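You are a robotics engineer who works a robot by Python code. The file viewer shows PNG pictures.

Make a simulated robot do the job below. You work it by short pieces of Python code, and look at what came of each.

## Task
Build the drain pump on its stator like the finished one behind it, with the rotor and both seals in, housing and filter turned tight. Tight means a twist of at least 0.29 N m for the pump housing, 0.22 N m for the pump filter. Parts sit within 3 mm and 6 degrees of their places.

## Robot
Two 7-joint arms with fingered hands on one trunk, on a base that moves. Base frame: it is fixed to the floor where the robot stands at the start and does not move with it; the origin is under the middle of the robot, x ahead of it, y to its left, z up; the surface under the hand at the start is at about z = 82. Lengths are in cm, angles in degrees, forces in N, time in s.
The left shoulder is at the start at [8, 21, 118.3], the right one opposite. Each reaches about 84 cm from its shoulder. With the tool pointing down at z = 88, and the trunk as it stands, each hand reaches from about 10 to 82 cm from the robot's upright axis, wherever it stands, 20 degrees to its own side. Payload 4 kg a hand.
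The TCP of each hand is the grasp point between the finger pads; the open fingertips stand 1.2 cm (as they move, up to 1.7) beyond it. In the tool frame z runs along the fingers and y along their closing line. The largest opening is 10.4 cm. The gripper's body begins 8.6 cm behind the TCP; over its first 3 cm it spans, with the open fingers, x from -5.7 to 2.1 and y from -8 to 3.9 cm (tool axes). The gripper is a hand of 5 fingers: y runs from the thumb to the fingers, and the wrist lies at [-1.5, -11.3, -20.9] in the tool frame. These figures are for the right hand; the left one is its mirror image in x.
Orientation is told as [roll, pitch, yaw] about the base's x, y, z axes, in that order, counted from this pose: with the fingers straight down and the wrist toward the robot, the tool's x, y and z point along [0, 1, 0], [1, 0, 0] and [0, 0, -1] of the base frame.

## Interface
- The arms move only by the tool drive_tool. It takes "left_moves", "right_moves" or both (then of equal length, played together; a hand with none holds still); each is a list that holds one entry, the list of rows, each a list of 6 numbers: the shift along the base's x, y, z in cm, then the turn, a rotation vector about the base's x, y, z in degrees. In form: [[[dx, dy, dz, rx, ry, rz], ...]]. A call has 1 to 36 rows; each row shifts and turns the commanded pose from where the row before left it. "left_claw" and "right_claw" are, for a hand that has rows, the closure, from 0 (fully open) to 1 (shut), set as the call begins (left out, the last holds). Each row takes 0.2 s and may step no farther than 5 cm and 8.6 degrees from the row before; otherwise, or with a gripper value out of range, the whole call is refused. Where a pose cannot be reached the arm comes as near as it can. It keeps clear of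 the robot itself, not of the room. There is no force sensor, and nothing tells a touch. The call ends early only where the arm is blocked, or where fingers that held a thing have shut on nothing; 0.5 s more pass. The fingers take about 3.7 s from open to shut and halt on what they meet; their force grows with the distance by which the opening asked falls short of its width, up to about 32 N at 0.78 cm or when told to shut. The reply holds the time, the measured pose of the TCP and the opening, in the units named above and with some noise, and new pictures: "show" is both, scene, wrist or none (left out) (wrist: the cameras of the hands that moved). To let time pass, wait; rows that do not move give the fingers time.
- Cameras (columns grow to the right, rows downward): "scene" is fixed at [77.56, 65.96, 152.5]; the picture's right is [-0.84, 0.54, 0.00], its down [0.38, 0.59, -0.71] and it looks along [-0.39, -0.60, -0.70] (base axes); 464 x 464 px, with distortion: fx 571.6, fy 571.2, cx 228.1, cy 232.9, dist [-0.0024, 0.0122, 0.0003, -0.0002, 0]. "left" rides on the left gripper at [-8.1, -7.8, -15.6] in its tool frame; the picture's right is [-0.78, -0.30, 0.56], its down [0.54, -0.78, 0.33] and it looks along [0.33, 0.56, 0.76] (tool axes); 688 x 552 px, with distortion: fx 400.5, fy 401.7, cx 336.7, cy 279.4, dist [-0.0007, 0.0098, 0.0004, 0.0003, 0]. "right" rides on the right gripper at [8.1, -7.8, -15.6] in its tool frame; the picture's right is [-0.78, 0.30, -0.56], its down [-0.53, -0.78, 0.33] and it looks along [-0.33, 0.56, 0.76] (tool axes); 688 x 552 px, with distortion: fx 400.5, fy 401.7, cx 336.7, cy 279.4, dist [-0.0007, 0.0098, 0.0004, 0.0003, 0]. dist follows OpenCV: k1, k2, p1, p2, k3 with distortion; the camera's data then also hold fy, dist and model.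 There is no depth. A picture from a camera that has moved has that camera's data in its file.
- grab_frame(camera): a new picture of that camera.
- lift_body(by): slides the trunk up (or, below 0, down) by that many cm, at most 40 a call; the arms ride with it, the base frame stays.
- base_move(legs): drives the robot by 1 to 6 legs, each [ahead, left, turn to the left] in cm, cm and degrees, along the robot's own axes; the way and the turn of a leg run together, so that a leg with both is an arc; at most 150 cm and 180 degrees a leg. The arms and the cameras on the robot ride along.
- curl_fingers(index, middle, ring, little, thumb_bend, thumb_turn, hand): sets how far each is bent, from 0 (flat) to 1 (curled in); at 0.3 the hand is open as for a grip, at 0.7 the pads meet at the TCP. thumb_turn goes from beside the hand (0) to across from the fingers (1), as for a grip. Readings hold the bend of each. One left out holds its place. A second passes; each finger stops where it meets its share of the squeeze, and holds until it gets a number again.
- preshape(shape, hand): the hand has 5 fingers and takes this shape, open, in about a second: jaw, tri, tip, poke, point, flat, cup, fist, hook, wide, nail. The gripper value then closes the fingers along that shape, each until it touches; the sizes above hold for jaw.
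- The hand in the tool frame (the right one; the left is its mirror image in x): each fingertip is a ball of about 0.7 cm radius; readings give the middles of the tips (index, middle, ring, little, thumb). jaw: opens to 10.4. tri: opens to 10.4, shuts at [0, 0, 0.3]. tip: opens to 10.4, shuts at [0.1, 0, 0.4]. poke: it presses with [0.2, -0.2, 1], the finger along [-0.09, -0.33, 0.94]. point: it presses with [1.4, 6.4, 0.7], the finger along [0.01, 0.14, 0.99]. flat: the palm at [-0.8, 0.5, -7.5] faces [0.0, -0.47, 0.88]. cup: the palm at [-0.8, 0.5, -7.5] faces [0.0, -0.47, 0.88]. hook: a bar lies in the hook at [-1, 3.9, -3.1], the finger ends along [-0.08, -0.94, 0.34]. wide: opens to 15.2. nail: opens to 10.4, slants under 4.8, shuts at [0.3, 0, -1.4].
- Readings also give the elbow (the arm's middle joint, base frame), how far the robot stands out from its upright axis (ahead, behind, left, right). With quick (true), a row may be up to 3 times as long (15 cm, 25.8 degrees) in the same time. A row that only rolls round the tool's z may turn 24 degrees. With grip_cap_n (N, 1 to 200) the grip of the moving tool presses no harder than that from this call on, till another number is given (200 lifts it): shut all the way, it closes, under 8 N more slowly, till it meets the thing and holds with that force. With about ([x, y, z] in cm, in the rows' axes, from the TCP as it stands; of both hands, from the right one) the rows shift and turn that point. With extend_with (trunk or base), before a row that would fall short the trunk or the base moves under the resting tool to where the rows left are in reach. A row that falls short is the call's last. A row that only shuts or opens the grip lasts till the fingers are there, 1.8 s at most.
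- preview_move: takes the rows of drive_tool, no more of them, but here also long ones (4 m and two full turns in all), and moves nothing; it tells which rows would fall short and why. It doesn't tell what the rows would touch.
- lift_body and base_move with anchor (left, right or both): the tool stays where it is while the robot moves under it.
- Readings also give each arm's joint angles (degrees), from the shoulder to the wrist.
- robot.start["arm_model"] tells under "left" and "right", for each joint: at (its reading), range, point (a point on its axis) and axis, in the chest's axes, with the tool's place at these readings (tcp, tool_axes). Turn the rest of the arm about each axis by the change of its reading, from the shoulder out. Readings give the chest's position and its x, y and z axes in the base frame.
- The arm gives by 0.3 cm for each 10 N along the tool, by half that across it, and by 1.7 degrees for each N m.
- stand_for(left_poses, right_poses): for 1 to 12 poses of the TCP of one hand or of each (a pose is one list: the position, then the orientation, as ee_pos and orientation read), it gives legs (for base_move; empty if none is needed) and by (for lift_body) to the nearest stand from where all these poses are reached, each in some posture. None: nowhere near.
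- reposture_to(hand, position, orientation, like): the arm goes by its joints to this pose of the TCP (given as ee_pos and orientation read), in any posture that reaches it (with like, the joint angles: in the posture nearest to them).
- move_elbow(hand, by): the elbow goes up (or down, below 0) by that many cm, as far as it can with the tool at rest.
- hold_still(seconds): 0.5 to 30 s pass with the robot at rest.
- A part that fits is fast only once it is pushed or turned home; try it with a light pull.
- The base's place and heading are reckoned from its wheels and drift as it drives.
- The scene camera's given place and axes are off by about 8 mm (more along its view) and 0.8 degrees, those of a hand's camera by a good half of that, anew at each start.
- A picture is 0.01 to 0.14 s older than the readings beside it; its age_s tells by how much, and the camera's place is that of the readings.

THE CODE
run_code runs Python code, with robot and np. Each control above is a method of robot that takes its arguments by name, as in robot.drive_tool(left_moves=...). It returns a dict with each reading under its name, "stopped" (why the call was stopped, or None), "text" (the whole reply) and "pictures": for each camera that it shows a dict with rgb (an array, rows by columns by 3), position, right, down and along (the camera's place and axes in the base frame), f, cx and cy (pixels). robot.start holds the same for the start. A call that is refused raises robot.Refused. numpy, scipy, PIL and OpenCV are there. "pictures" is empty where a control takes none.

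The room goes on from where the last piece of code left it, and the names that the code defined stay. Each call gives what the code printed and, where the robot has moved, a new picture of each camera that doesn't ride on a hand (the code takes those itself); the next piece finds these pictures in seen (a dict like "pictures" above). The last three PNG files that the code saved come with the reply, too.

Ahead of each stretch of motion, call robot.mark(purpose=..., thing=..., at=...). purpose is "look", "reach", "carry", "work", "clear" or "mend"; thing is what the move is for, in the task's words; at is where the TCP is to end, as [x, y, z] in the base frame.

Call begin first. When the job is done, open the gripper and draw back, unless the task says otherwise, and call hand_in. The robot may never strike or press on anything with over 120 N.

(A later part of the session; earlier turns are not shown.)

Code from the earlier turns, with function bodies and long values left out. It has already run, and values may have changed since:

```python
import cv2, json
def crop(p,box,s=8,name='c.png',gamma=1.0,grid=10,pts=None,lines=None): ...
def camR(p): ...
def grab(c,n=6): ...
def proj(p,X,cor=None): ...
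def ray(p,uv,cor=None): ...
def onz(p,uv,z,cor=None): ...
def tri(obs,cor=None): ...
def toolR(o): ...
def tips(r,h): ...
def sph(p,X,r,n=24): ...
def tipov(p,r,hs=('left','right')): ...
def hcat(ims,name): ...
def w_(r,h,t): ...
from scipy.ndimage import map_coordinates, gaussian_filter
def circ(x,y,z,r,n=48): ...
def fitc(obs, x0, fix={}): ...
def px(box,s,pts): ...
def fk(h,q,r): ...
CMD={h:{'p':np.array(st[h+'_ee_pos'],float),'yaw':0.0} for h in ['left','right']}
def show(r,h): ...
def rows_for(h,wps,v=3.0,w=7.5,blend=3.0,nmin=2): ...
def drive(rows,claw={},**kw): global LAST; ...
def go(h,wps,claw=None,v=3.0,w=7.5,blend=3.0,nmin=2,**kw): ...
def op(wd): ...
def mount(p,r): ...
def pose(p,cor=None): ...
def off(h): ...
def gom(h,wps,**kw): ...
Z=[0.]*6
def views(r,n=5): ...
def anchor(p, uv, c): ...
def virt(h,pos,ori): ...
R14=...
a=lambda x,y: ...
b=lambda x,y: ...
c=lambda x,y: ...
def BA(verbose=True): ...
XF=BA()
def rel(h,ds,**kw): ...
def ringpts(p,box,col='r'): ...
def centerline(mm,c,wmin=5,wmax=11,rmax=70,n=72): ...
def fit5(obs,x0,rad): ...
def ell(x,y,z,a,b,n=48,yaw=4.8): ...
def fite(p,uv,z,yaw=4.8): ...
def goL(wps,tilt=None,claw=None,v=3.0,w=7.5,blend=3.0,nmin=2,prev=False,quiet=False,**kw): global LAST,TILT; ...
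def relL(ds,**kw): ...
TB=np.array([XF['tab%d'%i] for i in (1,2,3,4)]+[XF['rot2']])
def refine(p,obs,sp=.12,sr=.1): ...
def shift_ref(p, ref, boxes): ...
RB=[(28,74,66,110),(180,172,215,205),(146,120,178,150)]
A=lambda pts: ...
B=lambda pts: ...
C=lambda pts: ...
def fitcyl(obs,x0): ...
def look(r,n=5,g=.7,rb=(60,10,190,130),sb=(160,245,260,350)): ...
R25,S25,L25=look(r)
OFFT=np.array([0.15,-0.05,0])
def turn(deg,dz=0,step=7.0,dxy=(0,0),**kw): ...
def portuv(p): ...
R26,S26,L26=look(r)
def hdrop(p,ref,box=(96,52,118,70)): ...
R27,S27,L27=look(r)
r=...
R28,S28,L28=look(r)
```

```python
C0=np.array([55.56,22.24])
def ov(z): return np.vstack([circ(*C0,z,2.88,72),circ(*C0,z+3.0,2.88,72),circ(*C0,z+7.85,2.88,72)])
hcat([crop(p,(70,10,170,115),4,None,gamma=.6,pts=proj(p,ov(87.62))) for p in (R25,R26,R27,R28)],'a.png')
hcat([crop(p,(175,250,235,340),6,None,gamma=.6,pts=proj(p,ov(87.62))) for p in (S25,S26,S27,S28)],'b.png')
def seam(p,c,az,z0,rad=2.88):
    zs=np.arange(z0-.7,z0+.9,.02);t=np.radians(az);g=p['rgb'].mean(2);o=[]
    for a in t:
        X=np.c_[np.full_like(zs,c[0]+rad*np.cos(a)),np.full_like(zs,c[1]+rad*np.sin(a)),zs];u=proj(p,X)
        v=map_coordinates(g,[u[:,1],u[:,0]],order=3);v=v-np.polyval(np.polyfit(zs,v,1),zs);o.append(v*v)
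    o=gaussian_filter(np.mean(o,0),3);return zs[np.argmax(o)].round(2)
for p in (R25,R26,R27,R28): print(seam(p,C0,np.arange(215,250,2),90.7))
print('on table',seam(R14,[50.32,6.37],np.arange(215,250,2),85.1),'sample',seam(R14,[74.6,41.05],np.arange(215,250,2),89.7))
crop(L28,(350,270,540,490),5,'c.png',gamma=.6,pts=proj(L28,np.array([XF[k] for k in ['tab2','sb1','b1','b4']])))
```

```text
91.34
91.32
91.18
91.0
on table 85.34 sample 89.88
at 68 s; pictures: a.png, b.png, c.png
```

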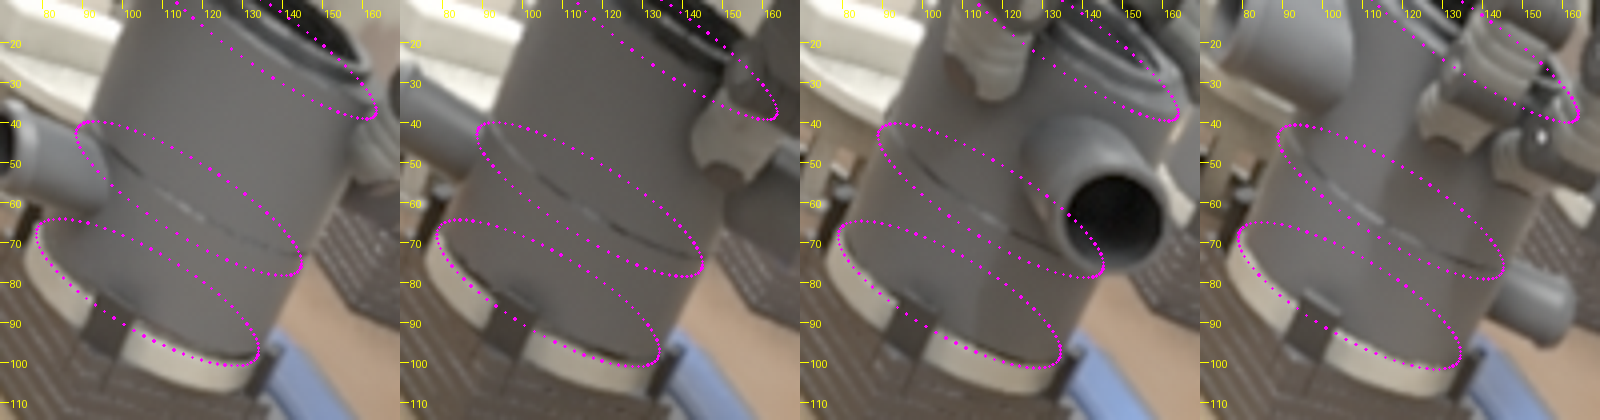

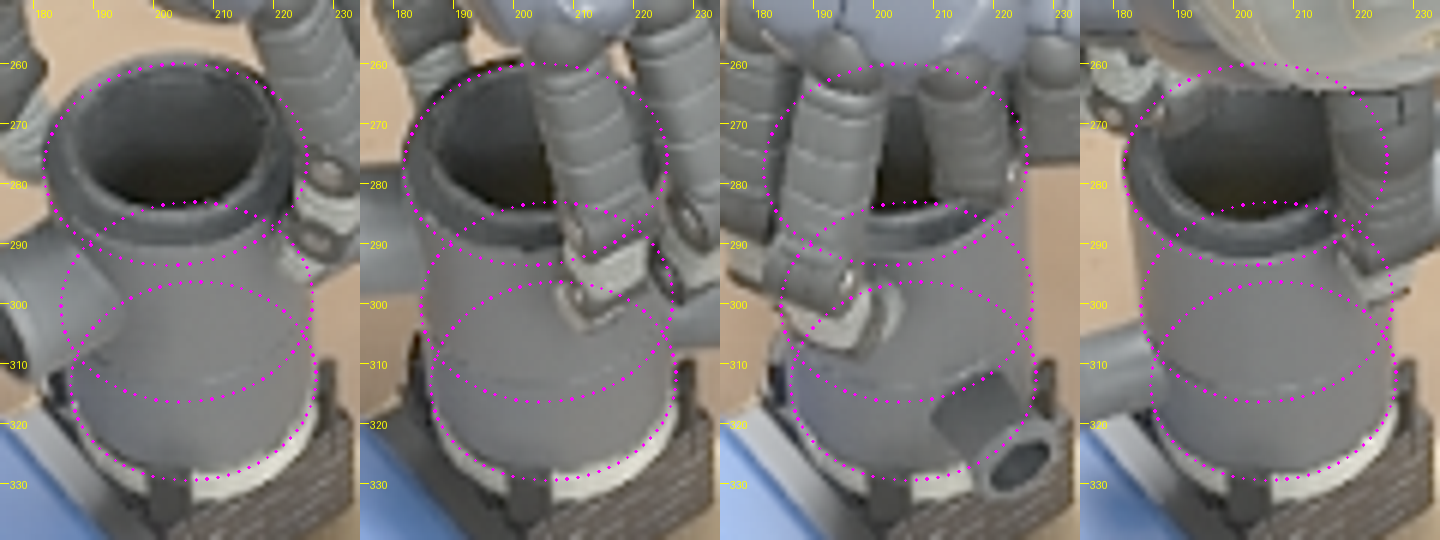

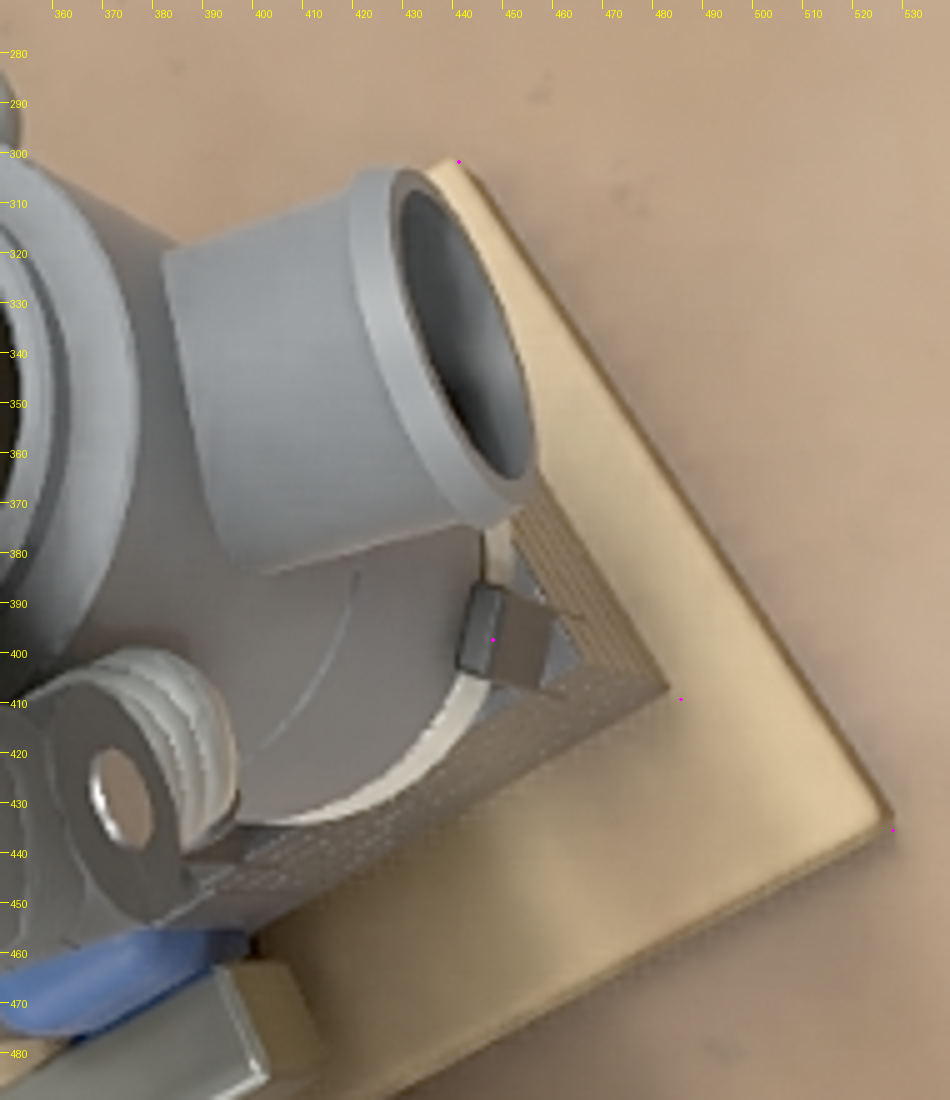

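```python
def az(p,uv,z):
    q=onz(p,uv,z)[:2]-C0;return round(np.degrees(np.arctan2(q[1],q[0])),1),round(np.linalg.norm(q),2)
A=lambda pts:px((350,270),5,pts)
refine(L28,dict(zip(['tab2','sb1','b1','b4'],A([(481,632),(671,688),(882,817),(450,157)]))))
print(az(L28,A([(463,335)]),93.35), az(S25,px((160,245),7,[(98,415)]),93.7))
def pulses(n,deg,cap=None):
    for k in range(n):
        r=turn(deg,0,step=3,**({'grip_cap_n':cap} if cap else {}))
        print('LAG',round((r['left_orientation'][2]-CMD['left']['yaw']+180)%360-180,2))
    return r
r=pulses(1,-8,26)
R29,S29,L29=look(r)
hcat([crop(p,(165,255,245,340),8,None,gamma=.6) for p in (S28,S29)],'c.png')
```

```text
refine left [ 0.08  0.07 -0.09 -0.03  0.03  0.03] [ 0.2 -0.5 -0.1  0.4 -0.2  0.5  0.1 -0.3]
(np.float64(167.2), np.float64(4.86)) (np.float64(5.1), np.float64(4.98))
t 68.7 stop None | pos [55.17, 22.21, 94.67] cmd [55.52 22.44 94.48] -98.0 ori [-0.2, -0.4, -96.9] w 4.31
   tips [[-0.93, 2.85, 0.4], [0.93, 3.13, 0.38], [2.55, -0.43, -6.58], [3.69, -0.5, -7.04], [-0.45, -3.21, 0.32]] bend [0.53, 0.51, 1.0, 1.0, 0.55, 0.98] q [41.1, 84.2, -85.3, 54.3, 119.8, -86.9, -84.8] chest [0.24, -0.04, 118.3]
elbow [29.42, 41.89, 115.38]
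LAG 1.1
shift [[-0.18000000715255737, -0.03999999910593033], [0.03999999910593033, -0.18000000715255737], [-0.12999999523162842, -0.019999999552965164]]
at 69 s; pictures: scene, a.png, b.png, c.png
```

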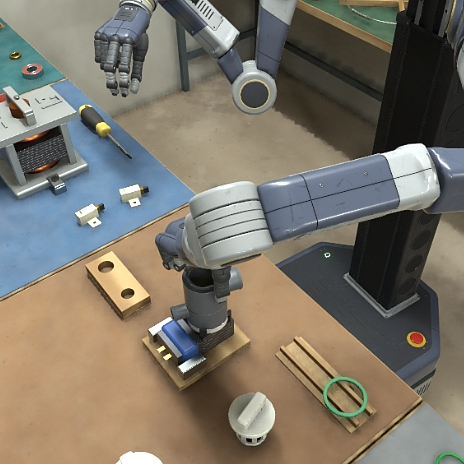

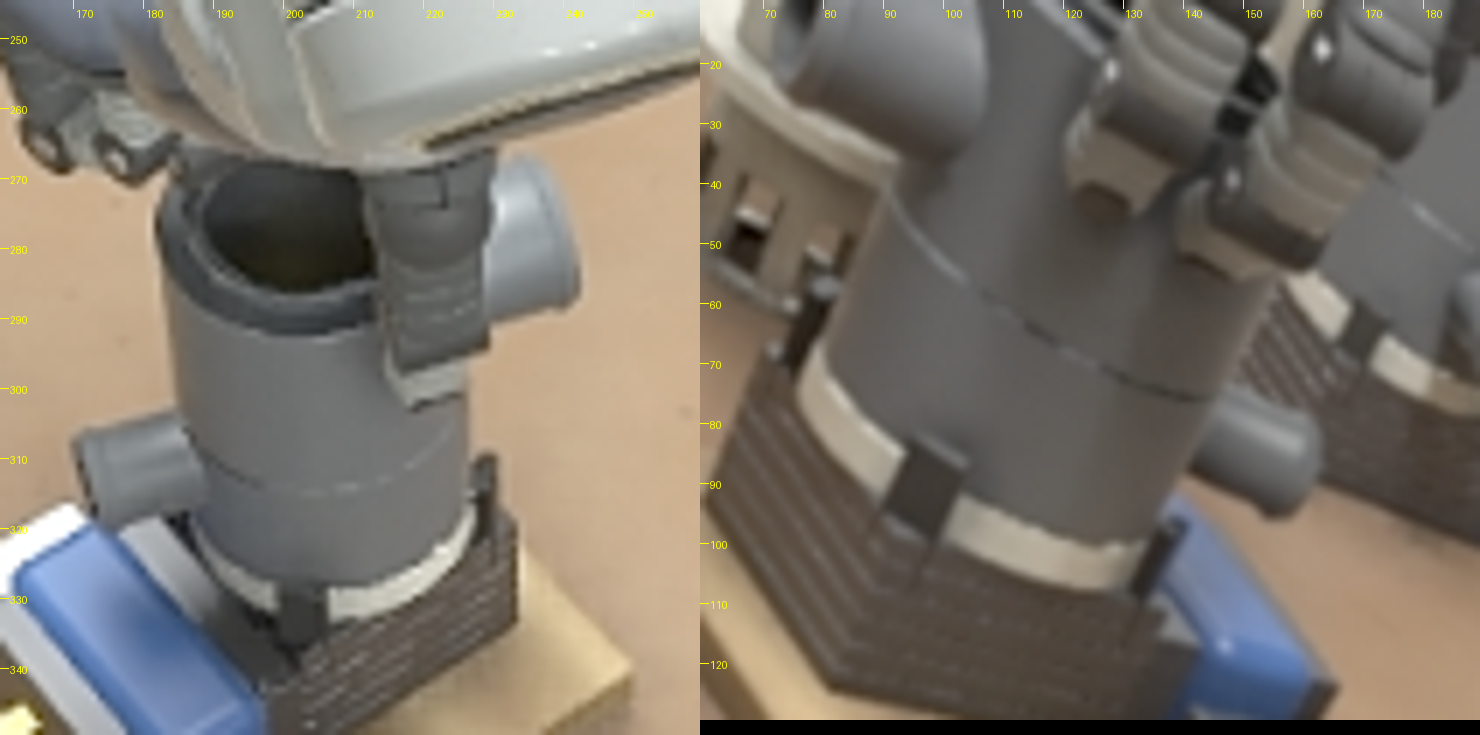

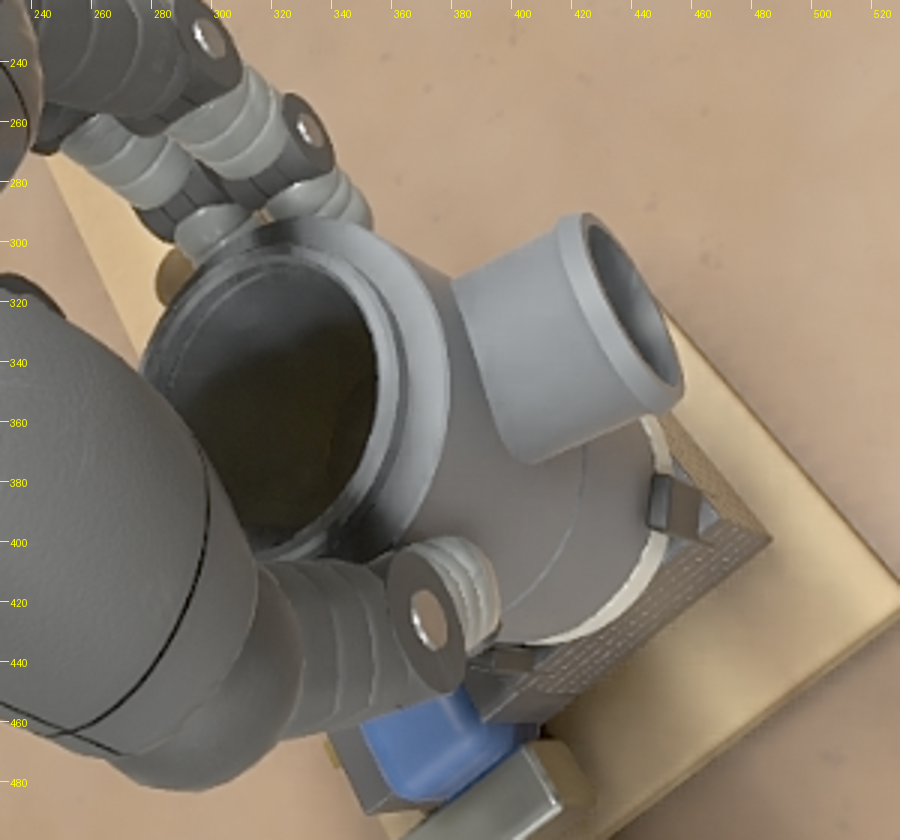

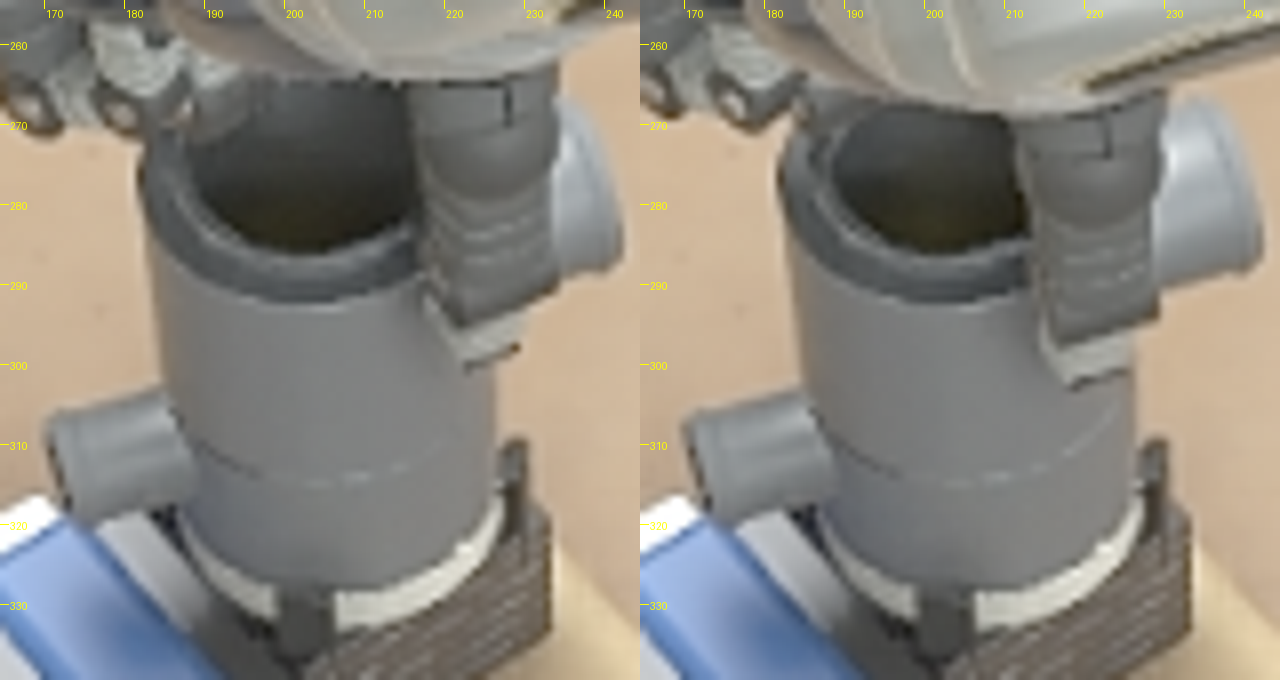

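```python
robot.mark(purpose='mend',thing='pump housing',at=[55.6,22.2,94.8])
r=drive({'left':[[0,0,.1,0,0,2]]},{'left':op(6.8)})
r=goL([[55.72,22.36,94.7,-68]],w=7)
R30,S30,L30=look(r);mount(L30,r);r30=r
hm=np.vstack([circ(*C0,95.55,2.88),circ(*C0,96.0,2.06),TB,XF['sb1'],XF['b1'],XF['b4']])
crop(L30,(250,240,550,500),4,'b.png',grid=20,gamma=.6,pts=np.vstack([proj(L30,hm),tipov(L30,r,['left'])]))
```

```text
t 69.4 stop None | pos [55.34, 22.36, 94.53] cmd [55.52 22.44 94.58] -96.0 ori [-0.2, 0.2, -96.0] w 5.33
   tips [[-1.01, 3.32, 0.41], [0.78, 3.46, 0.37], [2.55, -0.43, -6.58], [3.69, -0.5, -7.04], [-0.48, -3.53, 0.29]] bend [0.5, 0.48, 1.0, 1.0, 0.5, 0.97] q [41.6, 84.2, -85.3, 55.3, 119.1, -86.0, -83.7] chest [0.14, 0.14, 118.39]
t 71.1 stop None | pos [55.49, 22.49, 94.72] cmd [55.72 22.36 94.7 ] -68.0 ori [0.0, 0.2, -68.1] w 7.02
   tips [[-0.92, 4.17, 0.4], [0.91, 4.22, 0.37], [2.52, -0.67, -5.6], [3.69, -0.81, -6.22], [-0.01, -4.28, 0.29]] bend [0.44, 0.43, 0.95, 0.96, 0.43, 0.99] q [51.7, 84.9, -88.9, 72.3, 113.7, -65.5, -54.1] chest [0.25, 0.11, 118.54]
shift [[-0.25, -0.20000000298023224], [0.1599999964237213, -0.28999999165534973], [0.019999999552965164, -0.28999999165534973]]
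mount [ -8.29  -7.63 -15.51] [[-0.7768, -0.2924, 0.5577], [0.5319, -0.7788, 0.3326], [0.3371, 0.555, 0.7605]] fk [55.17 22.23 94.81]
at 71 s; pictures: scene, a.png, b.png
```

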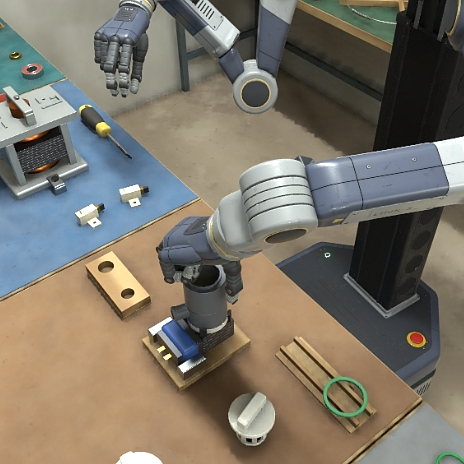

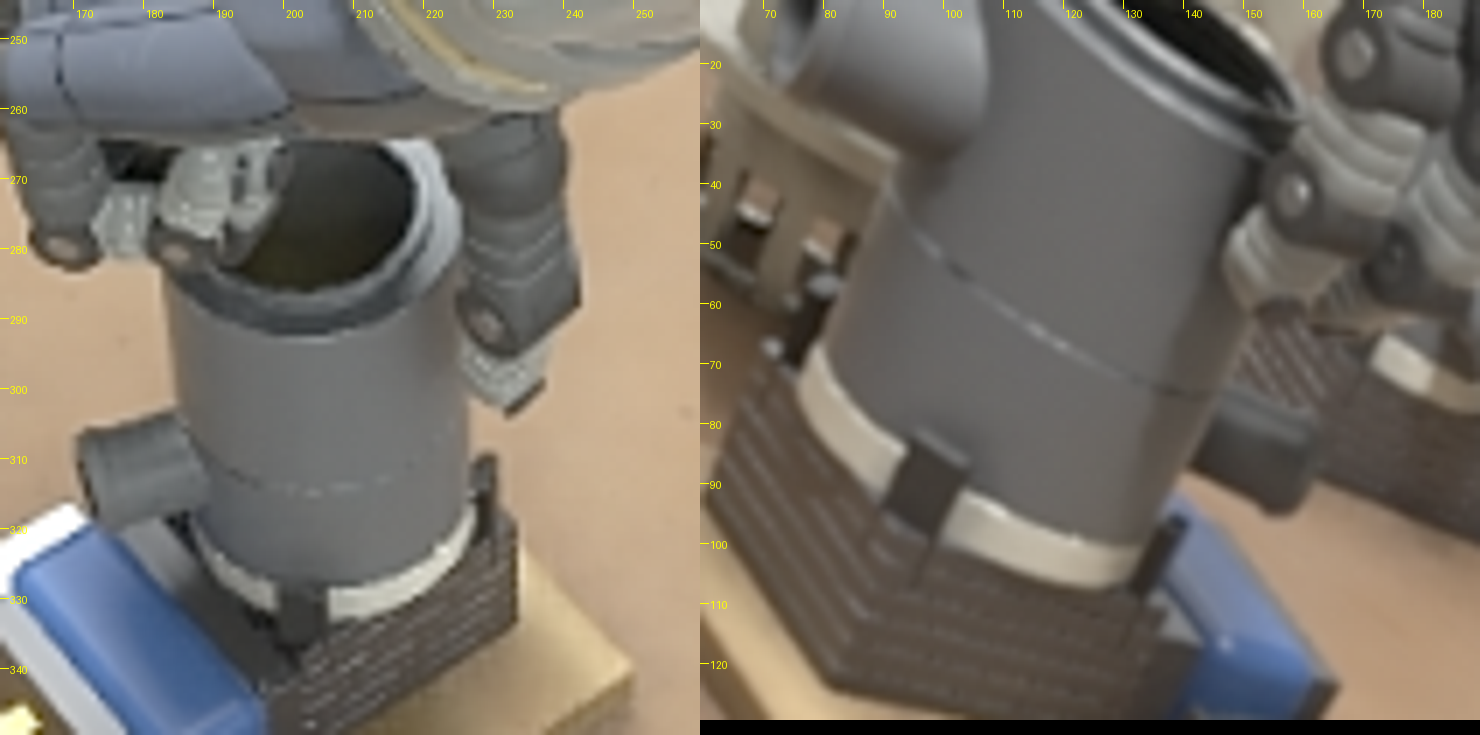

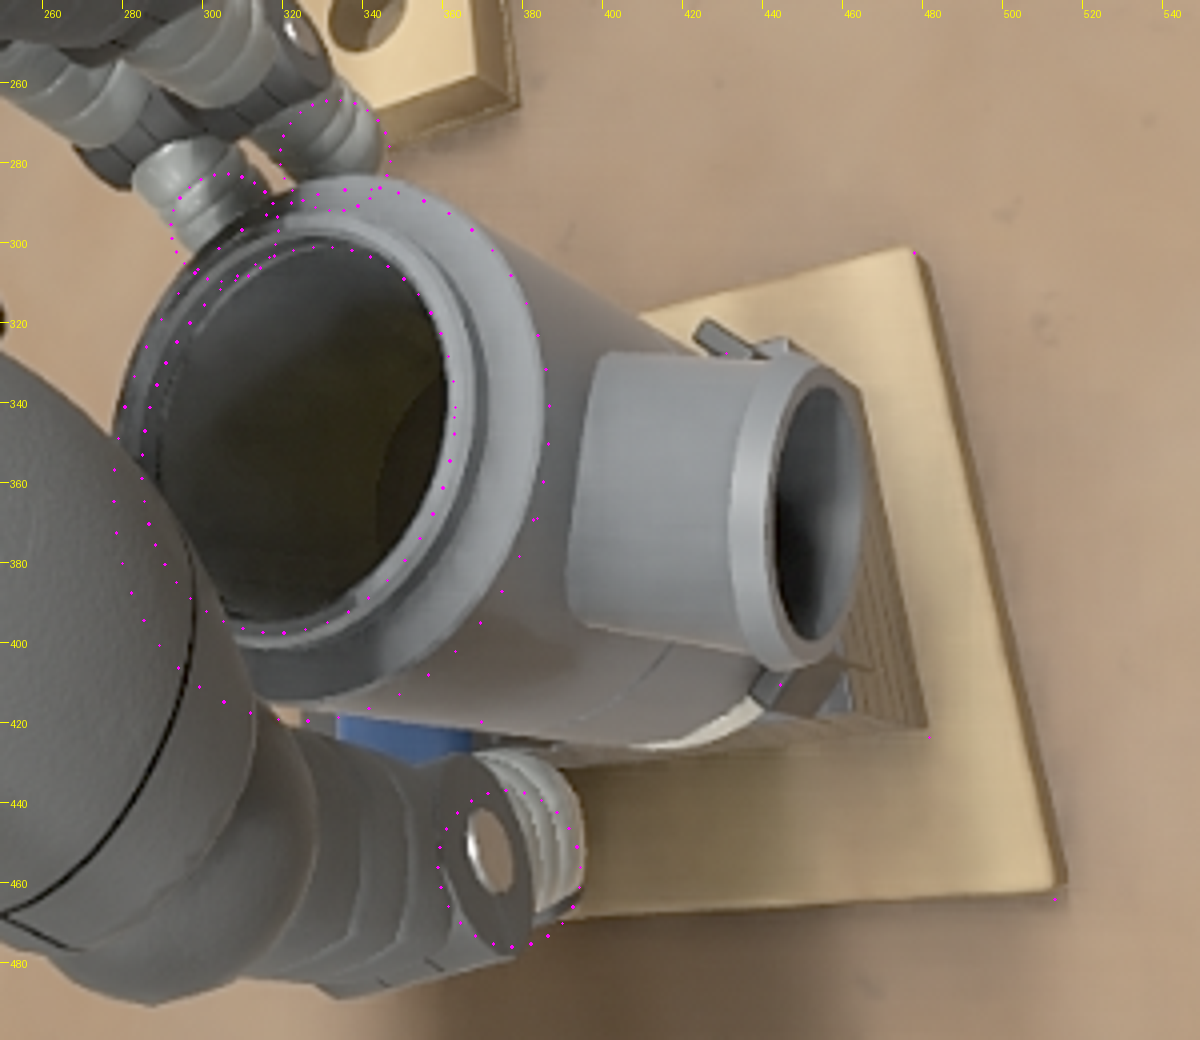

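```python
YS=[-170,-140,-68,5,100,130,160];XS=[55.65,55.68,55.84,55.88,55.86,55.76,55.7];YY=[22.25,22.15,22.06,22.22,22.45,22.58,22.58]
def cxy(y): return [float(np.interp(y,YS,XS)),float(np.interp(y,YS,YY))]
def screw(y1,z1,w=7.5,dxy=(0,0),**kw):
    y0=CMD['left']['yaw'];z0=CMD['left']['p'][2];n=max(1,int(abs(y1-y0)/30))
    wps=[list(np.add(cxy(y),dxy))+[z,y] for y,z in zip(np.linspace(y0,y1,n+1)[1:],np.linspace(z0,z1,n+1)[1:])]
    r=goL(wps,w=w,**kw)
    if r: print('LAG',round((r['left_orientation'][2]-CMD['left']['yaw']+180)%360-180,2),'elbow',r['left_elbow'])
    return r
r=drive({'left':[[.11,-.29,0,0,0,0],Z,Z,Z,Z]},{'left':1.0},grip_cap_n=32)
r=screw(-45,94.72,w=4)
R31,S31,L31=look(r);print(portuv(L31))
```

```text
t 72.7 stop None | pos [55.55, 22.16, 94.69] cmd [55.83 22.07 94.7 ] -68.0 ori [0.0, 0.2, -68.1] w 4.25
   tips [[-0.94, 2.91, 0.39], [0.9, 2.98, 0.38], [2.53, -0.61, -5.98], [3.61, -0.71, -6.73], [-0.1, -3.43, 0.29]] bend [0.53, 0.53, 0.98, 1.0, 0.55, 1.0] q [51.3, 84.9, -88.9, 72.2, 113.6, -65.4, -53.7] chest [0.24, 0.1, 118.54]
t 74.7 stop None | pos [55.68, 22.09, 94.79] cmd [55.85 22.11 94.72] -45.0 ori [0.0, 0.1, -45.1] w 3.97
   tips [[-0.83, 3.04, 0.39], [0.78, 2.8, 0.43], [2.55, -0.34, -6.56], [3.71, -0.59, -7.14], [-0.47, -3.35, 0.27]] bend [0.53, 0.53, 1.0, 1.0, 0.55, 0.98] q [56.1, 90.6, -95.7, 84.4, 104.2, -49.3, -22.3] chest [0.27, 0.01, 118.41]
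LAG -0.1 elbow [23.24, 47.14, 118.6]
shift [[0.009999999776482582, 0.3799999952316284], [0.10000000149011612, -0.05000000074505806], [-0.05999999865889549, -0.09000000357627869]]
(2, -15, 0.83)
at 75 s; pictures: scene, a.png, b.png
```

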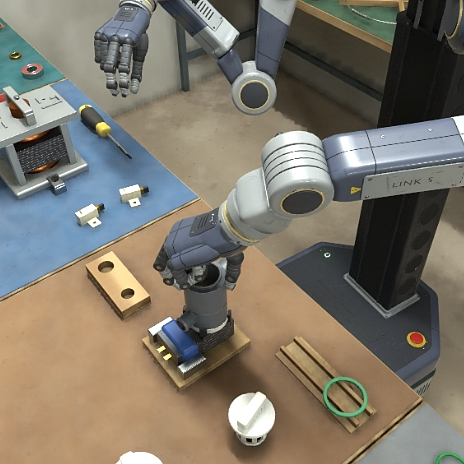

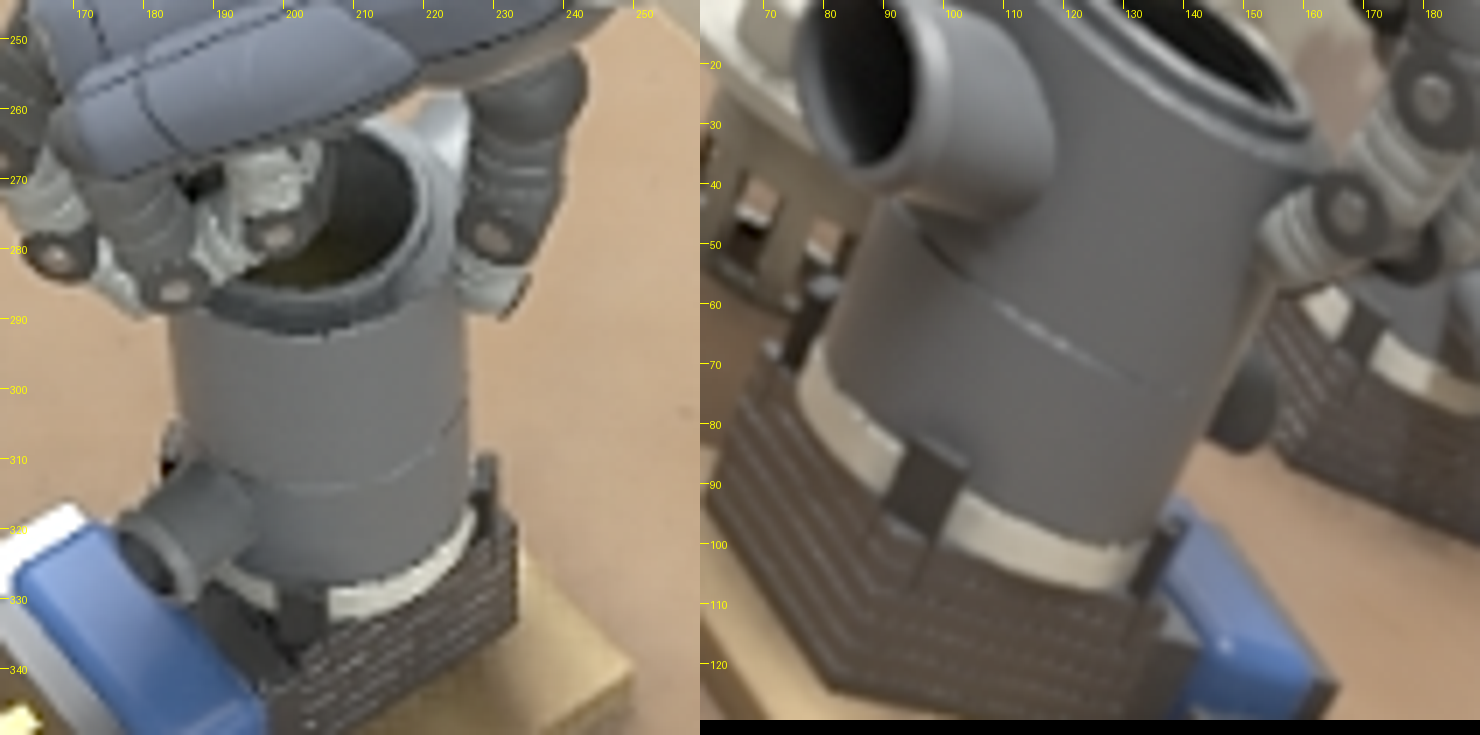

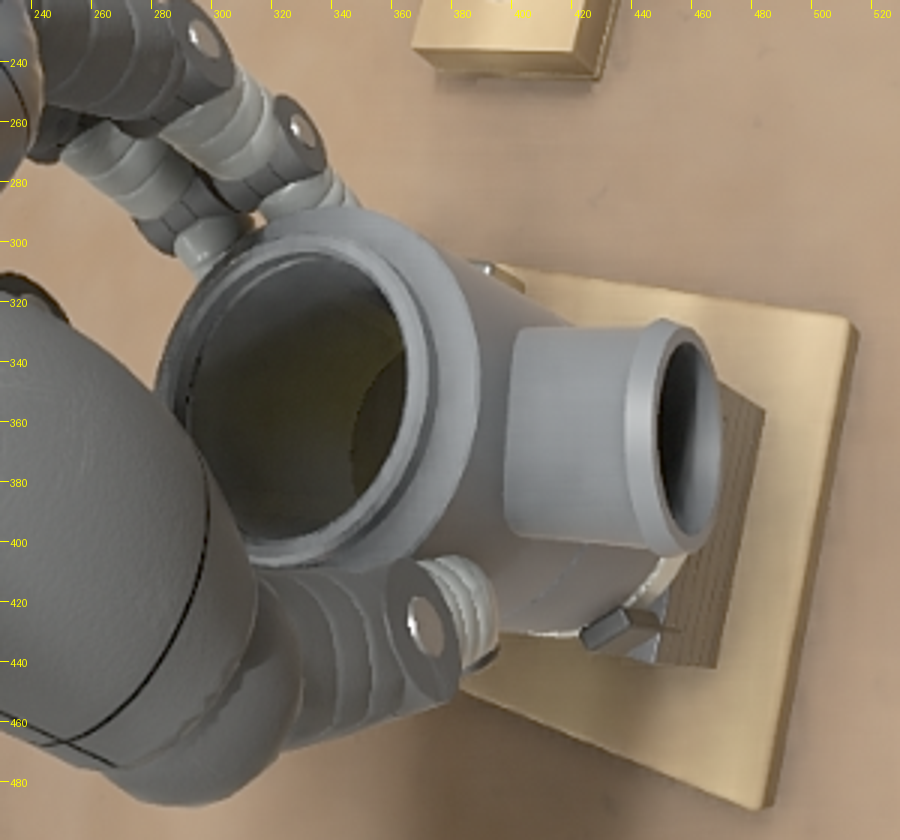

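```python
screw(138,95.3,prev=True)
r=screw(138,95.3,grip_cap_n=17)
Rx=grab('right',4);shift_ref(Rx,R14,RB);print(seam(Rx,C0,np.arange(215,250,2),91.2))
r=drive({'left':[[0,0,.3,0,0,0]]})
R32,S32,L32=look(r);print(portuv(L32),seam(R32,C0,np.arange(215,250,2),91.4))
```

```text
27 every row is in reach
left fingertips at the last pose, as now bent (base frame): [[53.8, 25.2, 94.8], [52.7, 23.8, 94.8], [54.1, 20.4, 101.8], [53.4, 19.4, 102.3], [58.3, 20.6, 94.9]]
t 80.6 stop None | pos [55.36, 22.65, 95.23] cmd [55.74 22.58 95.3 ] 138.0 ori [0.0, 0.0, 138.2] w 4.54
   tips [[-0.88, 2.84, 0.51], [0.78, 2.8, 0.43], [2.55, -0.34, -6.56], [3.71, -0.59, -7.14], [0.01, -3.44, 0.36]] bend [0.53, 0.53, 1.0, 1.0, 0.54, 1.0] q [10.7, 95.9, -113.4, 39.7, 101.3, -115.4, 162.3] chest [0.28, -0.02, 118.31]
LAG 0.2 elbow [36.83, 28.3, 122.19]
shift [[-0.3799999952316284, -0.6800000071525574], [-0.11999999731779099, -0.5299999713897705], [-0.2199999988079071, -0.36000001430511475]]
91.48
t 81.3 stop None | pos [55.46, 22.44, 95.41] cmd [55.74 22.58 95.6 ] 138.0 ori [0.1, 0.0, 137.9] w 4.54
   tips [[-0.88, 2.84, 0.51], [0.78, 2.8, 0.43], [2.55, -0.34, -6.56], [3.71, -0.59, -7.14], [0.01, -3.44, 0.36]] bend [0.53, 0.53, 1.0, 1.0, 0.54, 1.0] q [10.4, 97.1, -115.3, 39.9, 103.5, -115.0, 162.1] chest [0.41, 0.01, 118.25]
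shift [[-0.25, -0.5699999928474426], [0.029999999329447746, -0.46000000834465027], [-0.12999999523162842, -0.3199999928474426]]
(0, 0, 1.0) 91.8
at 81 s; pictures: scene, a.png, b.png
```

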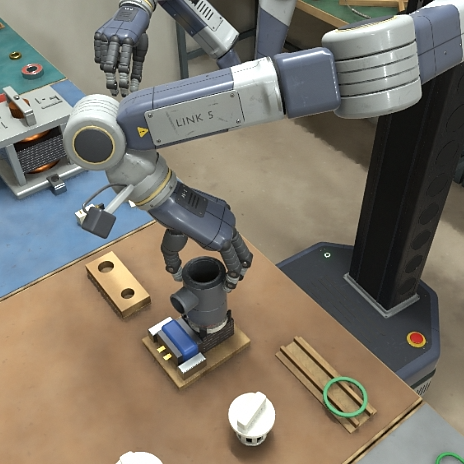

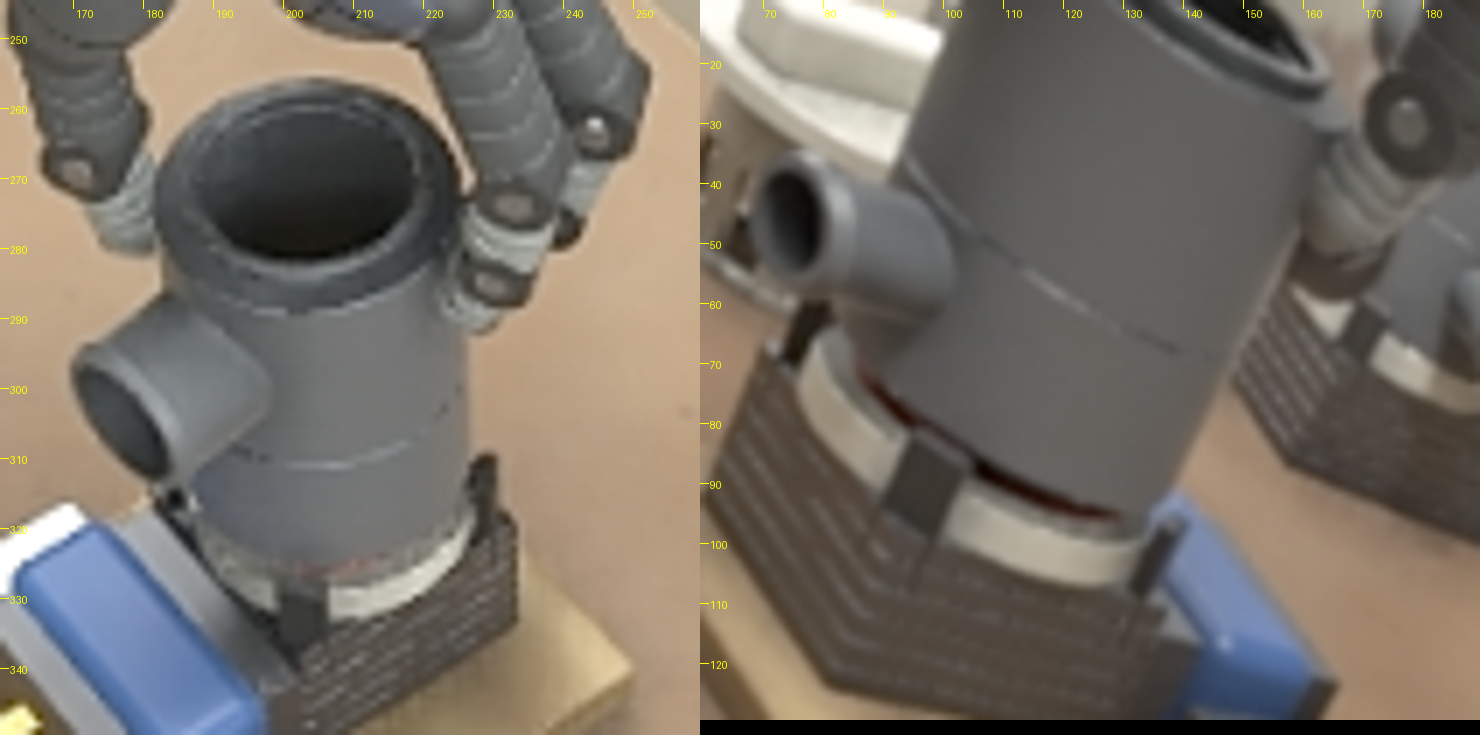

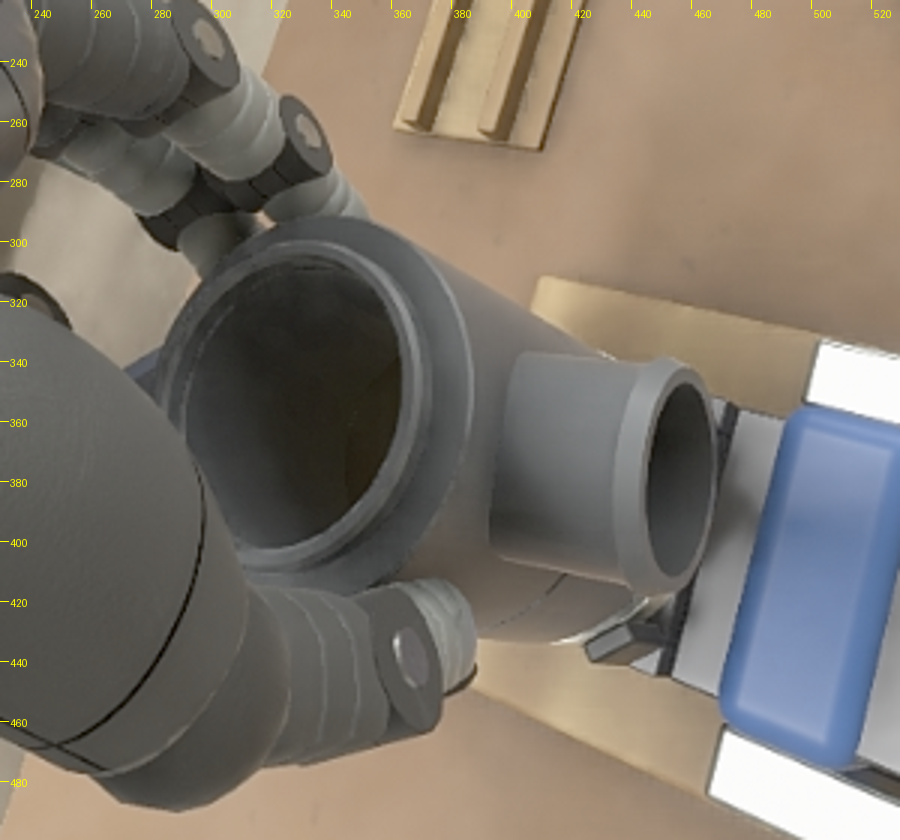

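```python
r=goL([cxy(135)+[96.4,135],cxy(100)+[96.5,100],cxy(60)+[96.4,60],cxy(57.4)+[95.7,57.4]],blend=.1,v=1.0)
R33,S33,L33=look(r);print(portuv(L33),seam(R33,C0,np.arange(215,250,2),91.6))
z=88.6
hcat([crop(S33,(170,250,240,340),9,None,gamma=.6,pts=proj(S33,np.vstack([circ(*C0,z,2.88),circ(*C0,z+7.85,2.88)]))),crop(R33,(70,0,175,115),7,None,gamma=.6,pts=proj(R33,np.vstack([circ(*C0,z,2.88),circ(*C0,z+7.85,2.88)])))],'a.png')
```

```text
t 84.5 stop None | pos [55.57, 22.22, 95.49] cmd [55.87 22.35 95.7 ] 57.4 ori [0.1, 0.1, 57.2] w 4.53
   tips [[-0.88, 2.84, 0.51], [0.78, 2.8, 0.43], [2.55, -0.34, -6.56], [3.71, -0.59, -7.14], [0.01, -3.44, 0.36]] bend [0.53, 0.53, 1.0, 1.0, 0.54, 1.0] q [29.0, 107.6, -113.0, 87.5, 74.8, -83.7, 117.1] chest [0.29, -0.06, 118.34]
shift [[-0.3499999940395355, -0.3700000047683716], [-0.10999999940395355, -0.49000000953674316], [-0.3400000035762787, -0.4300000071525574]]
(0, 1, 0.89) 91.86
at 84 s; pictures: scene, b.png, a.png
```

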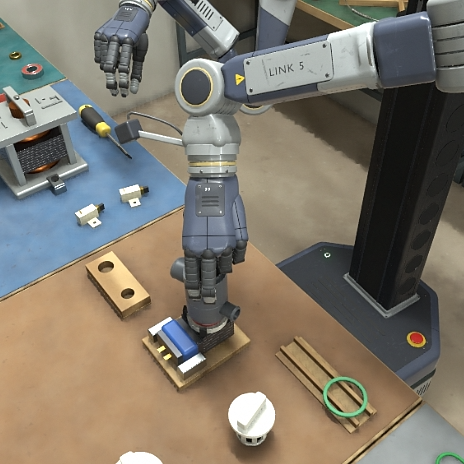

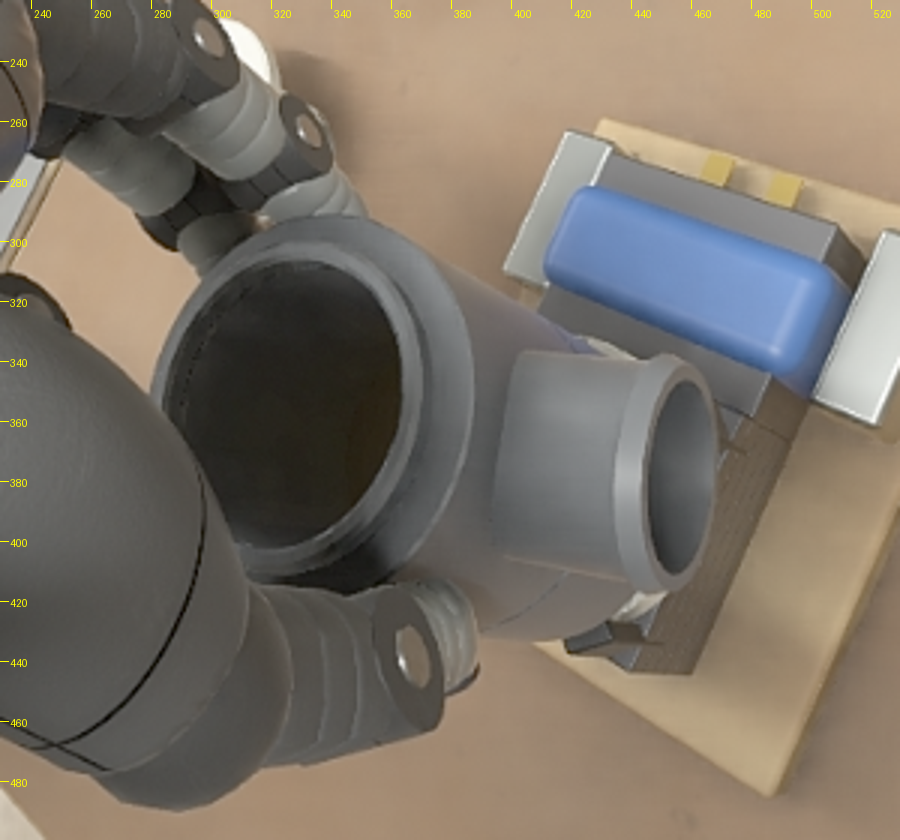

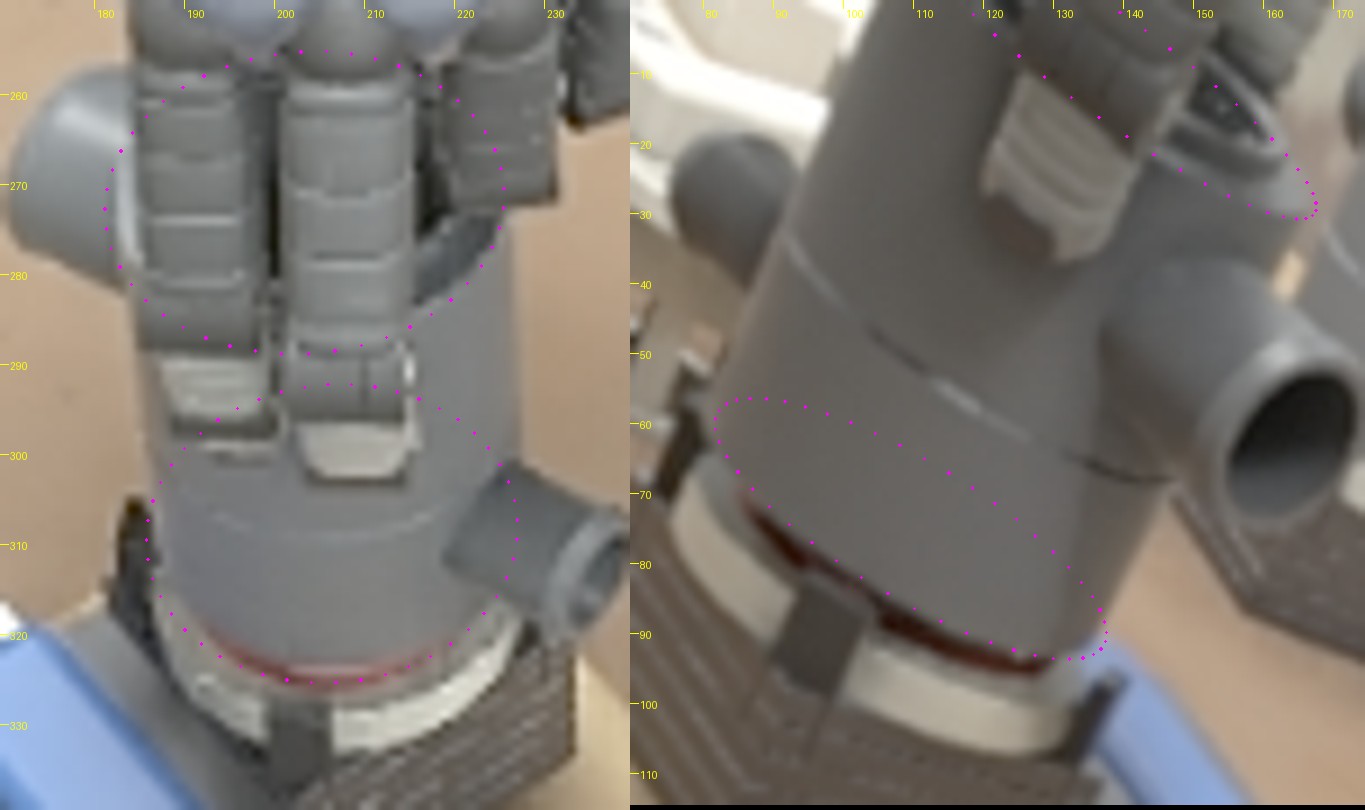

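```python
robot.mark(purpose='work',thing='pump housing',at=[55.5,22.2,94.7])
r=goL([[56.0,22.43,95.55,57.6],[56.0,22.43,94.85,57.6]],v=.4,blend=.05)
Rx=grab('right',4);shift_ref(Rx,R14,RB);zs=seam(Rx,C0,np.arange(215,250,2),91.3);print(zs)
if zs<91.45:
    screw(-155,94.5,prev=True)
    r=screw(-125,94.55)
R34,S34,L34=look(r);print(portuv(L34),seam(R34,C0,np.arange(215,250,2),91.0))
```

```text
t 85.6 stop None | pos [55.82, 22.22, 95.08] cmd [56.   22.43 94.85] 57.6 ori [0.0, -0.2, 57.4] w 4.53
   tips [[-0.88, 2.84, 0.51], [0.78, 2.8, 0.43], [2.55, -0.34, -6.56], [3.71, -0.59, -7.14], [0.01, -3.44, 0.36]] bend [0.53, 0.53, 1.0, 1.0, 0.54, 1.0] q [28.8, 106.6, -113.5, 87.0, 73.9, -83.3, 117.4] chest [0.26, -0.08, 118.35]
shift [[-0.2800000011920929, -0.2199999988079071], [-0.15000000596046448, -0.33000001311302185], [-0.4099999964237213, -0.20999999344348907]]
91.36
31 every row is in reach
left fingertips at the last pose, as now bent (base frame): [[52.4, 21.7, 94.1], [53.2, 20.1, 94.1], [56.8, 20.0, 101.1], [57.5, 19.0, 101.6], [58.6, 23.6, 94.2]]
t 91.3 stop None | pos [55.38, 22.02, 94.71] cmd [55.71 22.13 94.55] -125.0 ori [0.2, 0.0, -125.2] w 4.66
   tips [[-0.88, 2.84, 0.51], [0.78, 2.8, 0.43], [2.55, -0.34, -6.56], [3.71, -0.59, -7.14], [0.01, -3.54, 0.32]] bend [0.53, 0.53, 1.0, 1.0, 0.51, 1.0] q [28.0, 86.2, -87.4, 36.3, 119.5, -104.4, -113.0] chest [0.16, 0.09, 118.54]
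LAG -0.2 elbow [33.57, 36.74, 116.45]
shift [[0.30000001192092896, 0.18000000715255737], [0.2800000011920929, -0.029999999329447746], [0.10999999940395355, 0.15000000596046448]]
(1, -2, 0.92) 91.08
at 91 s; pictures: scene, a.png, b.png
```

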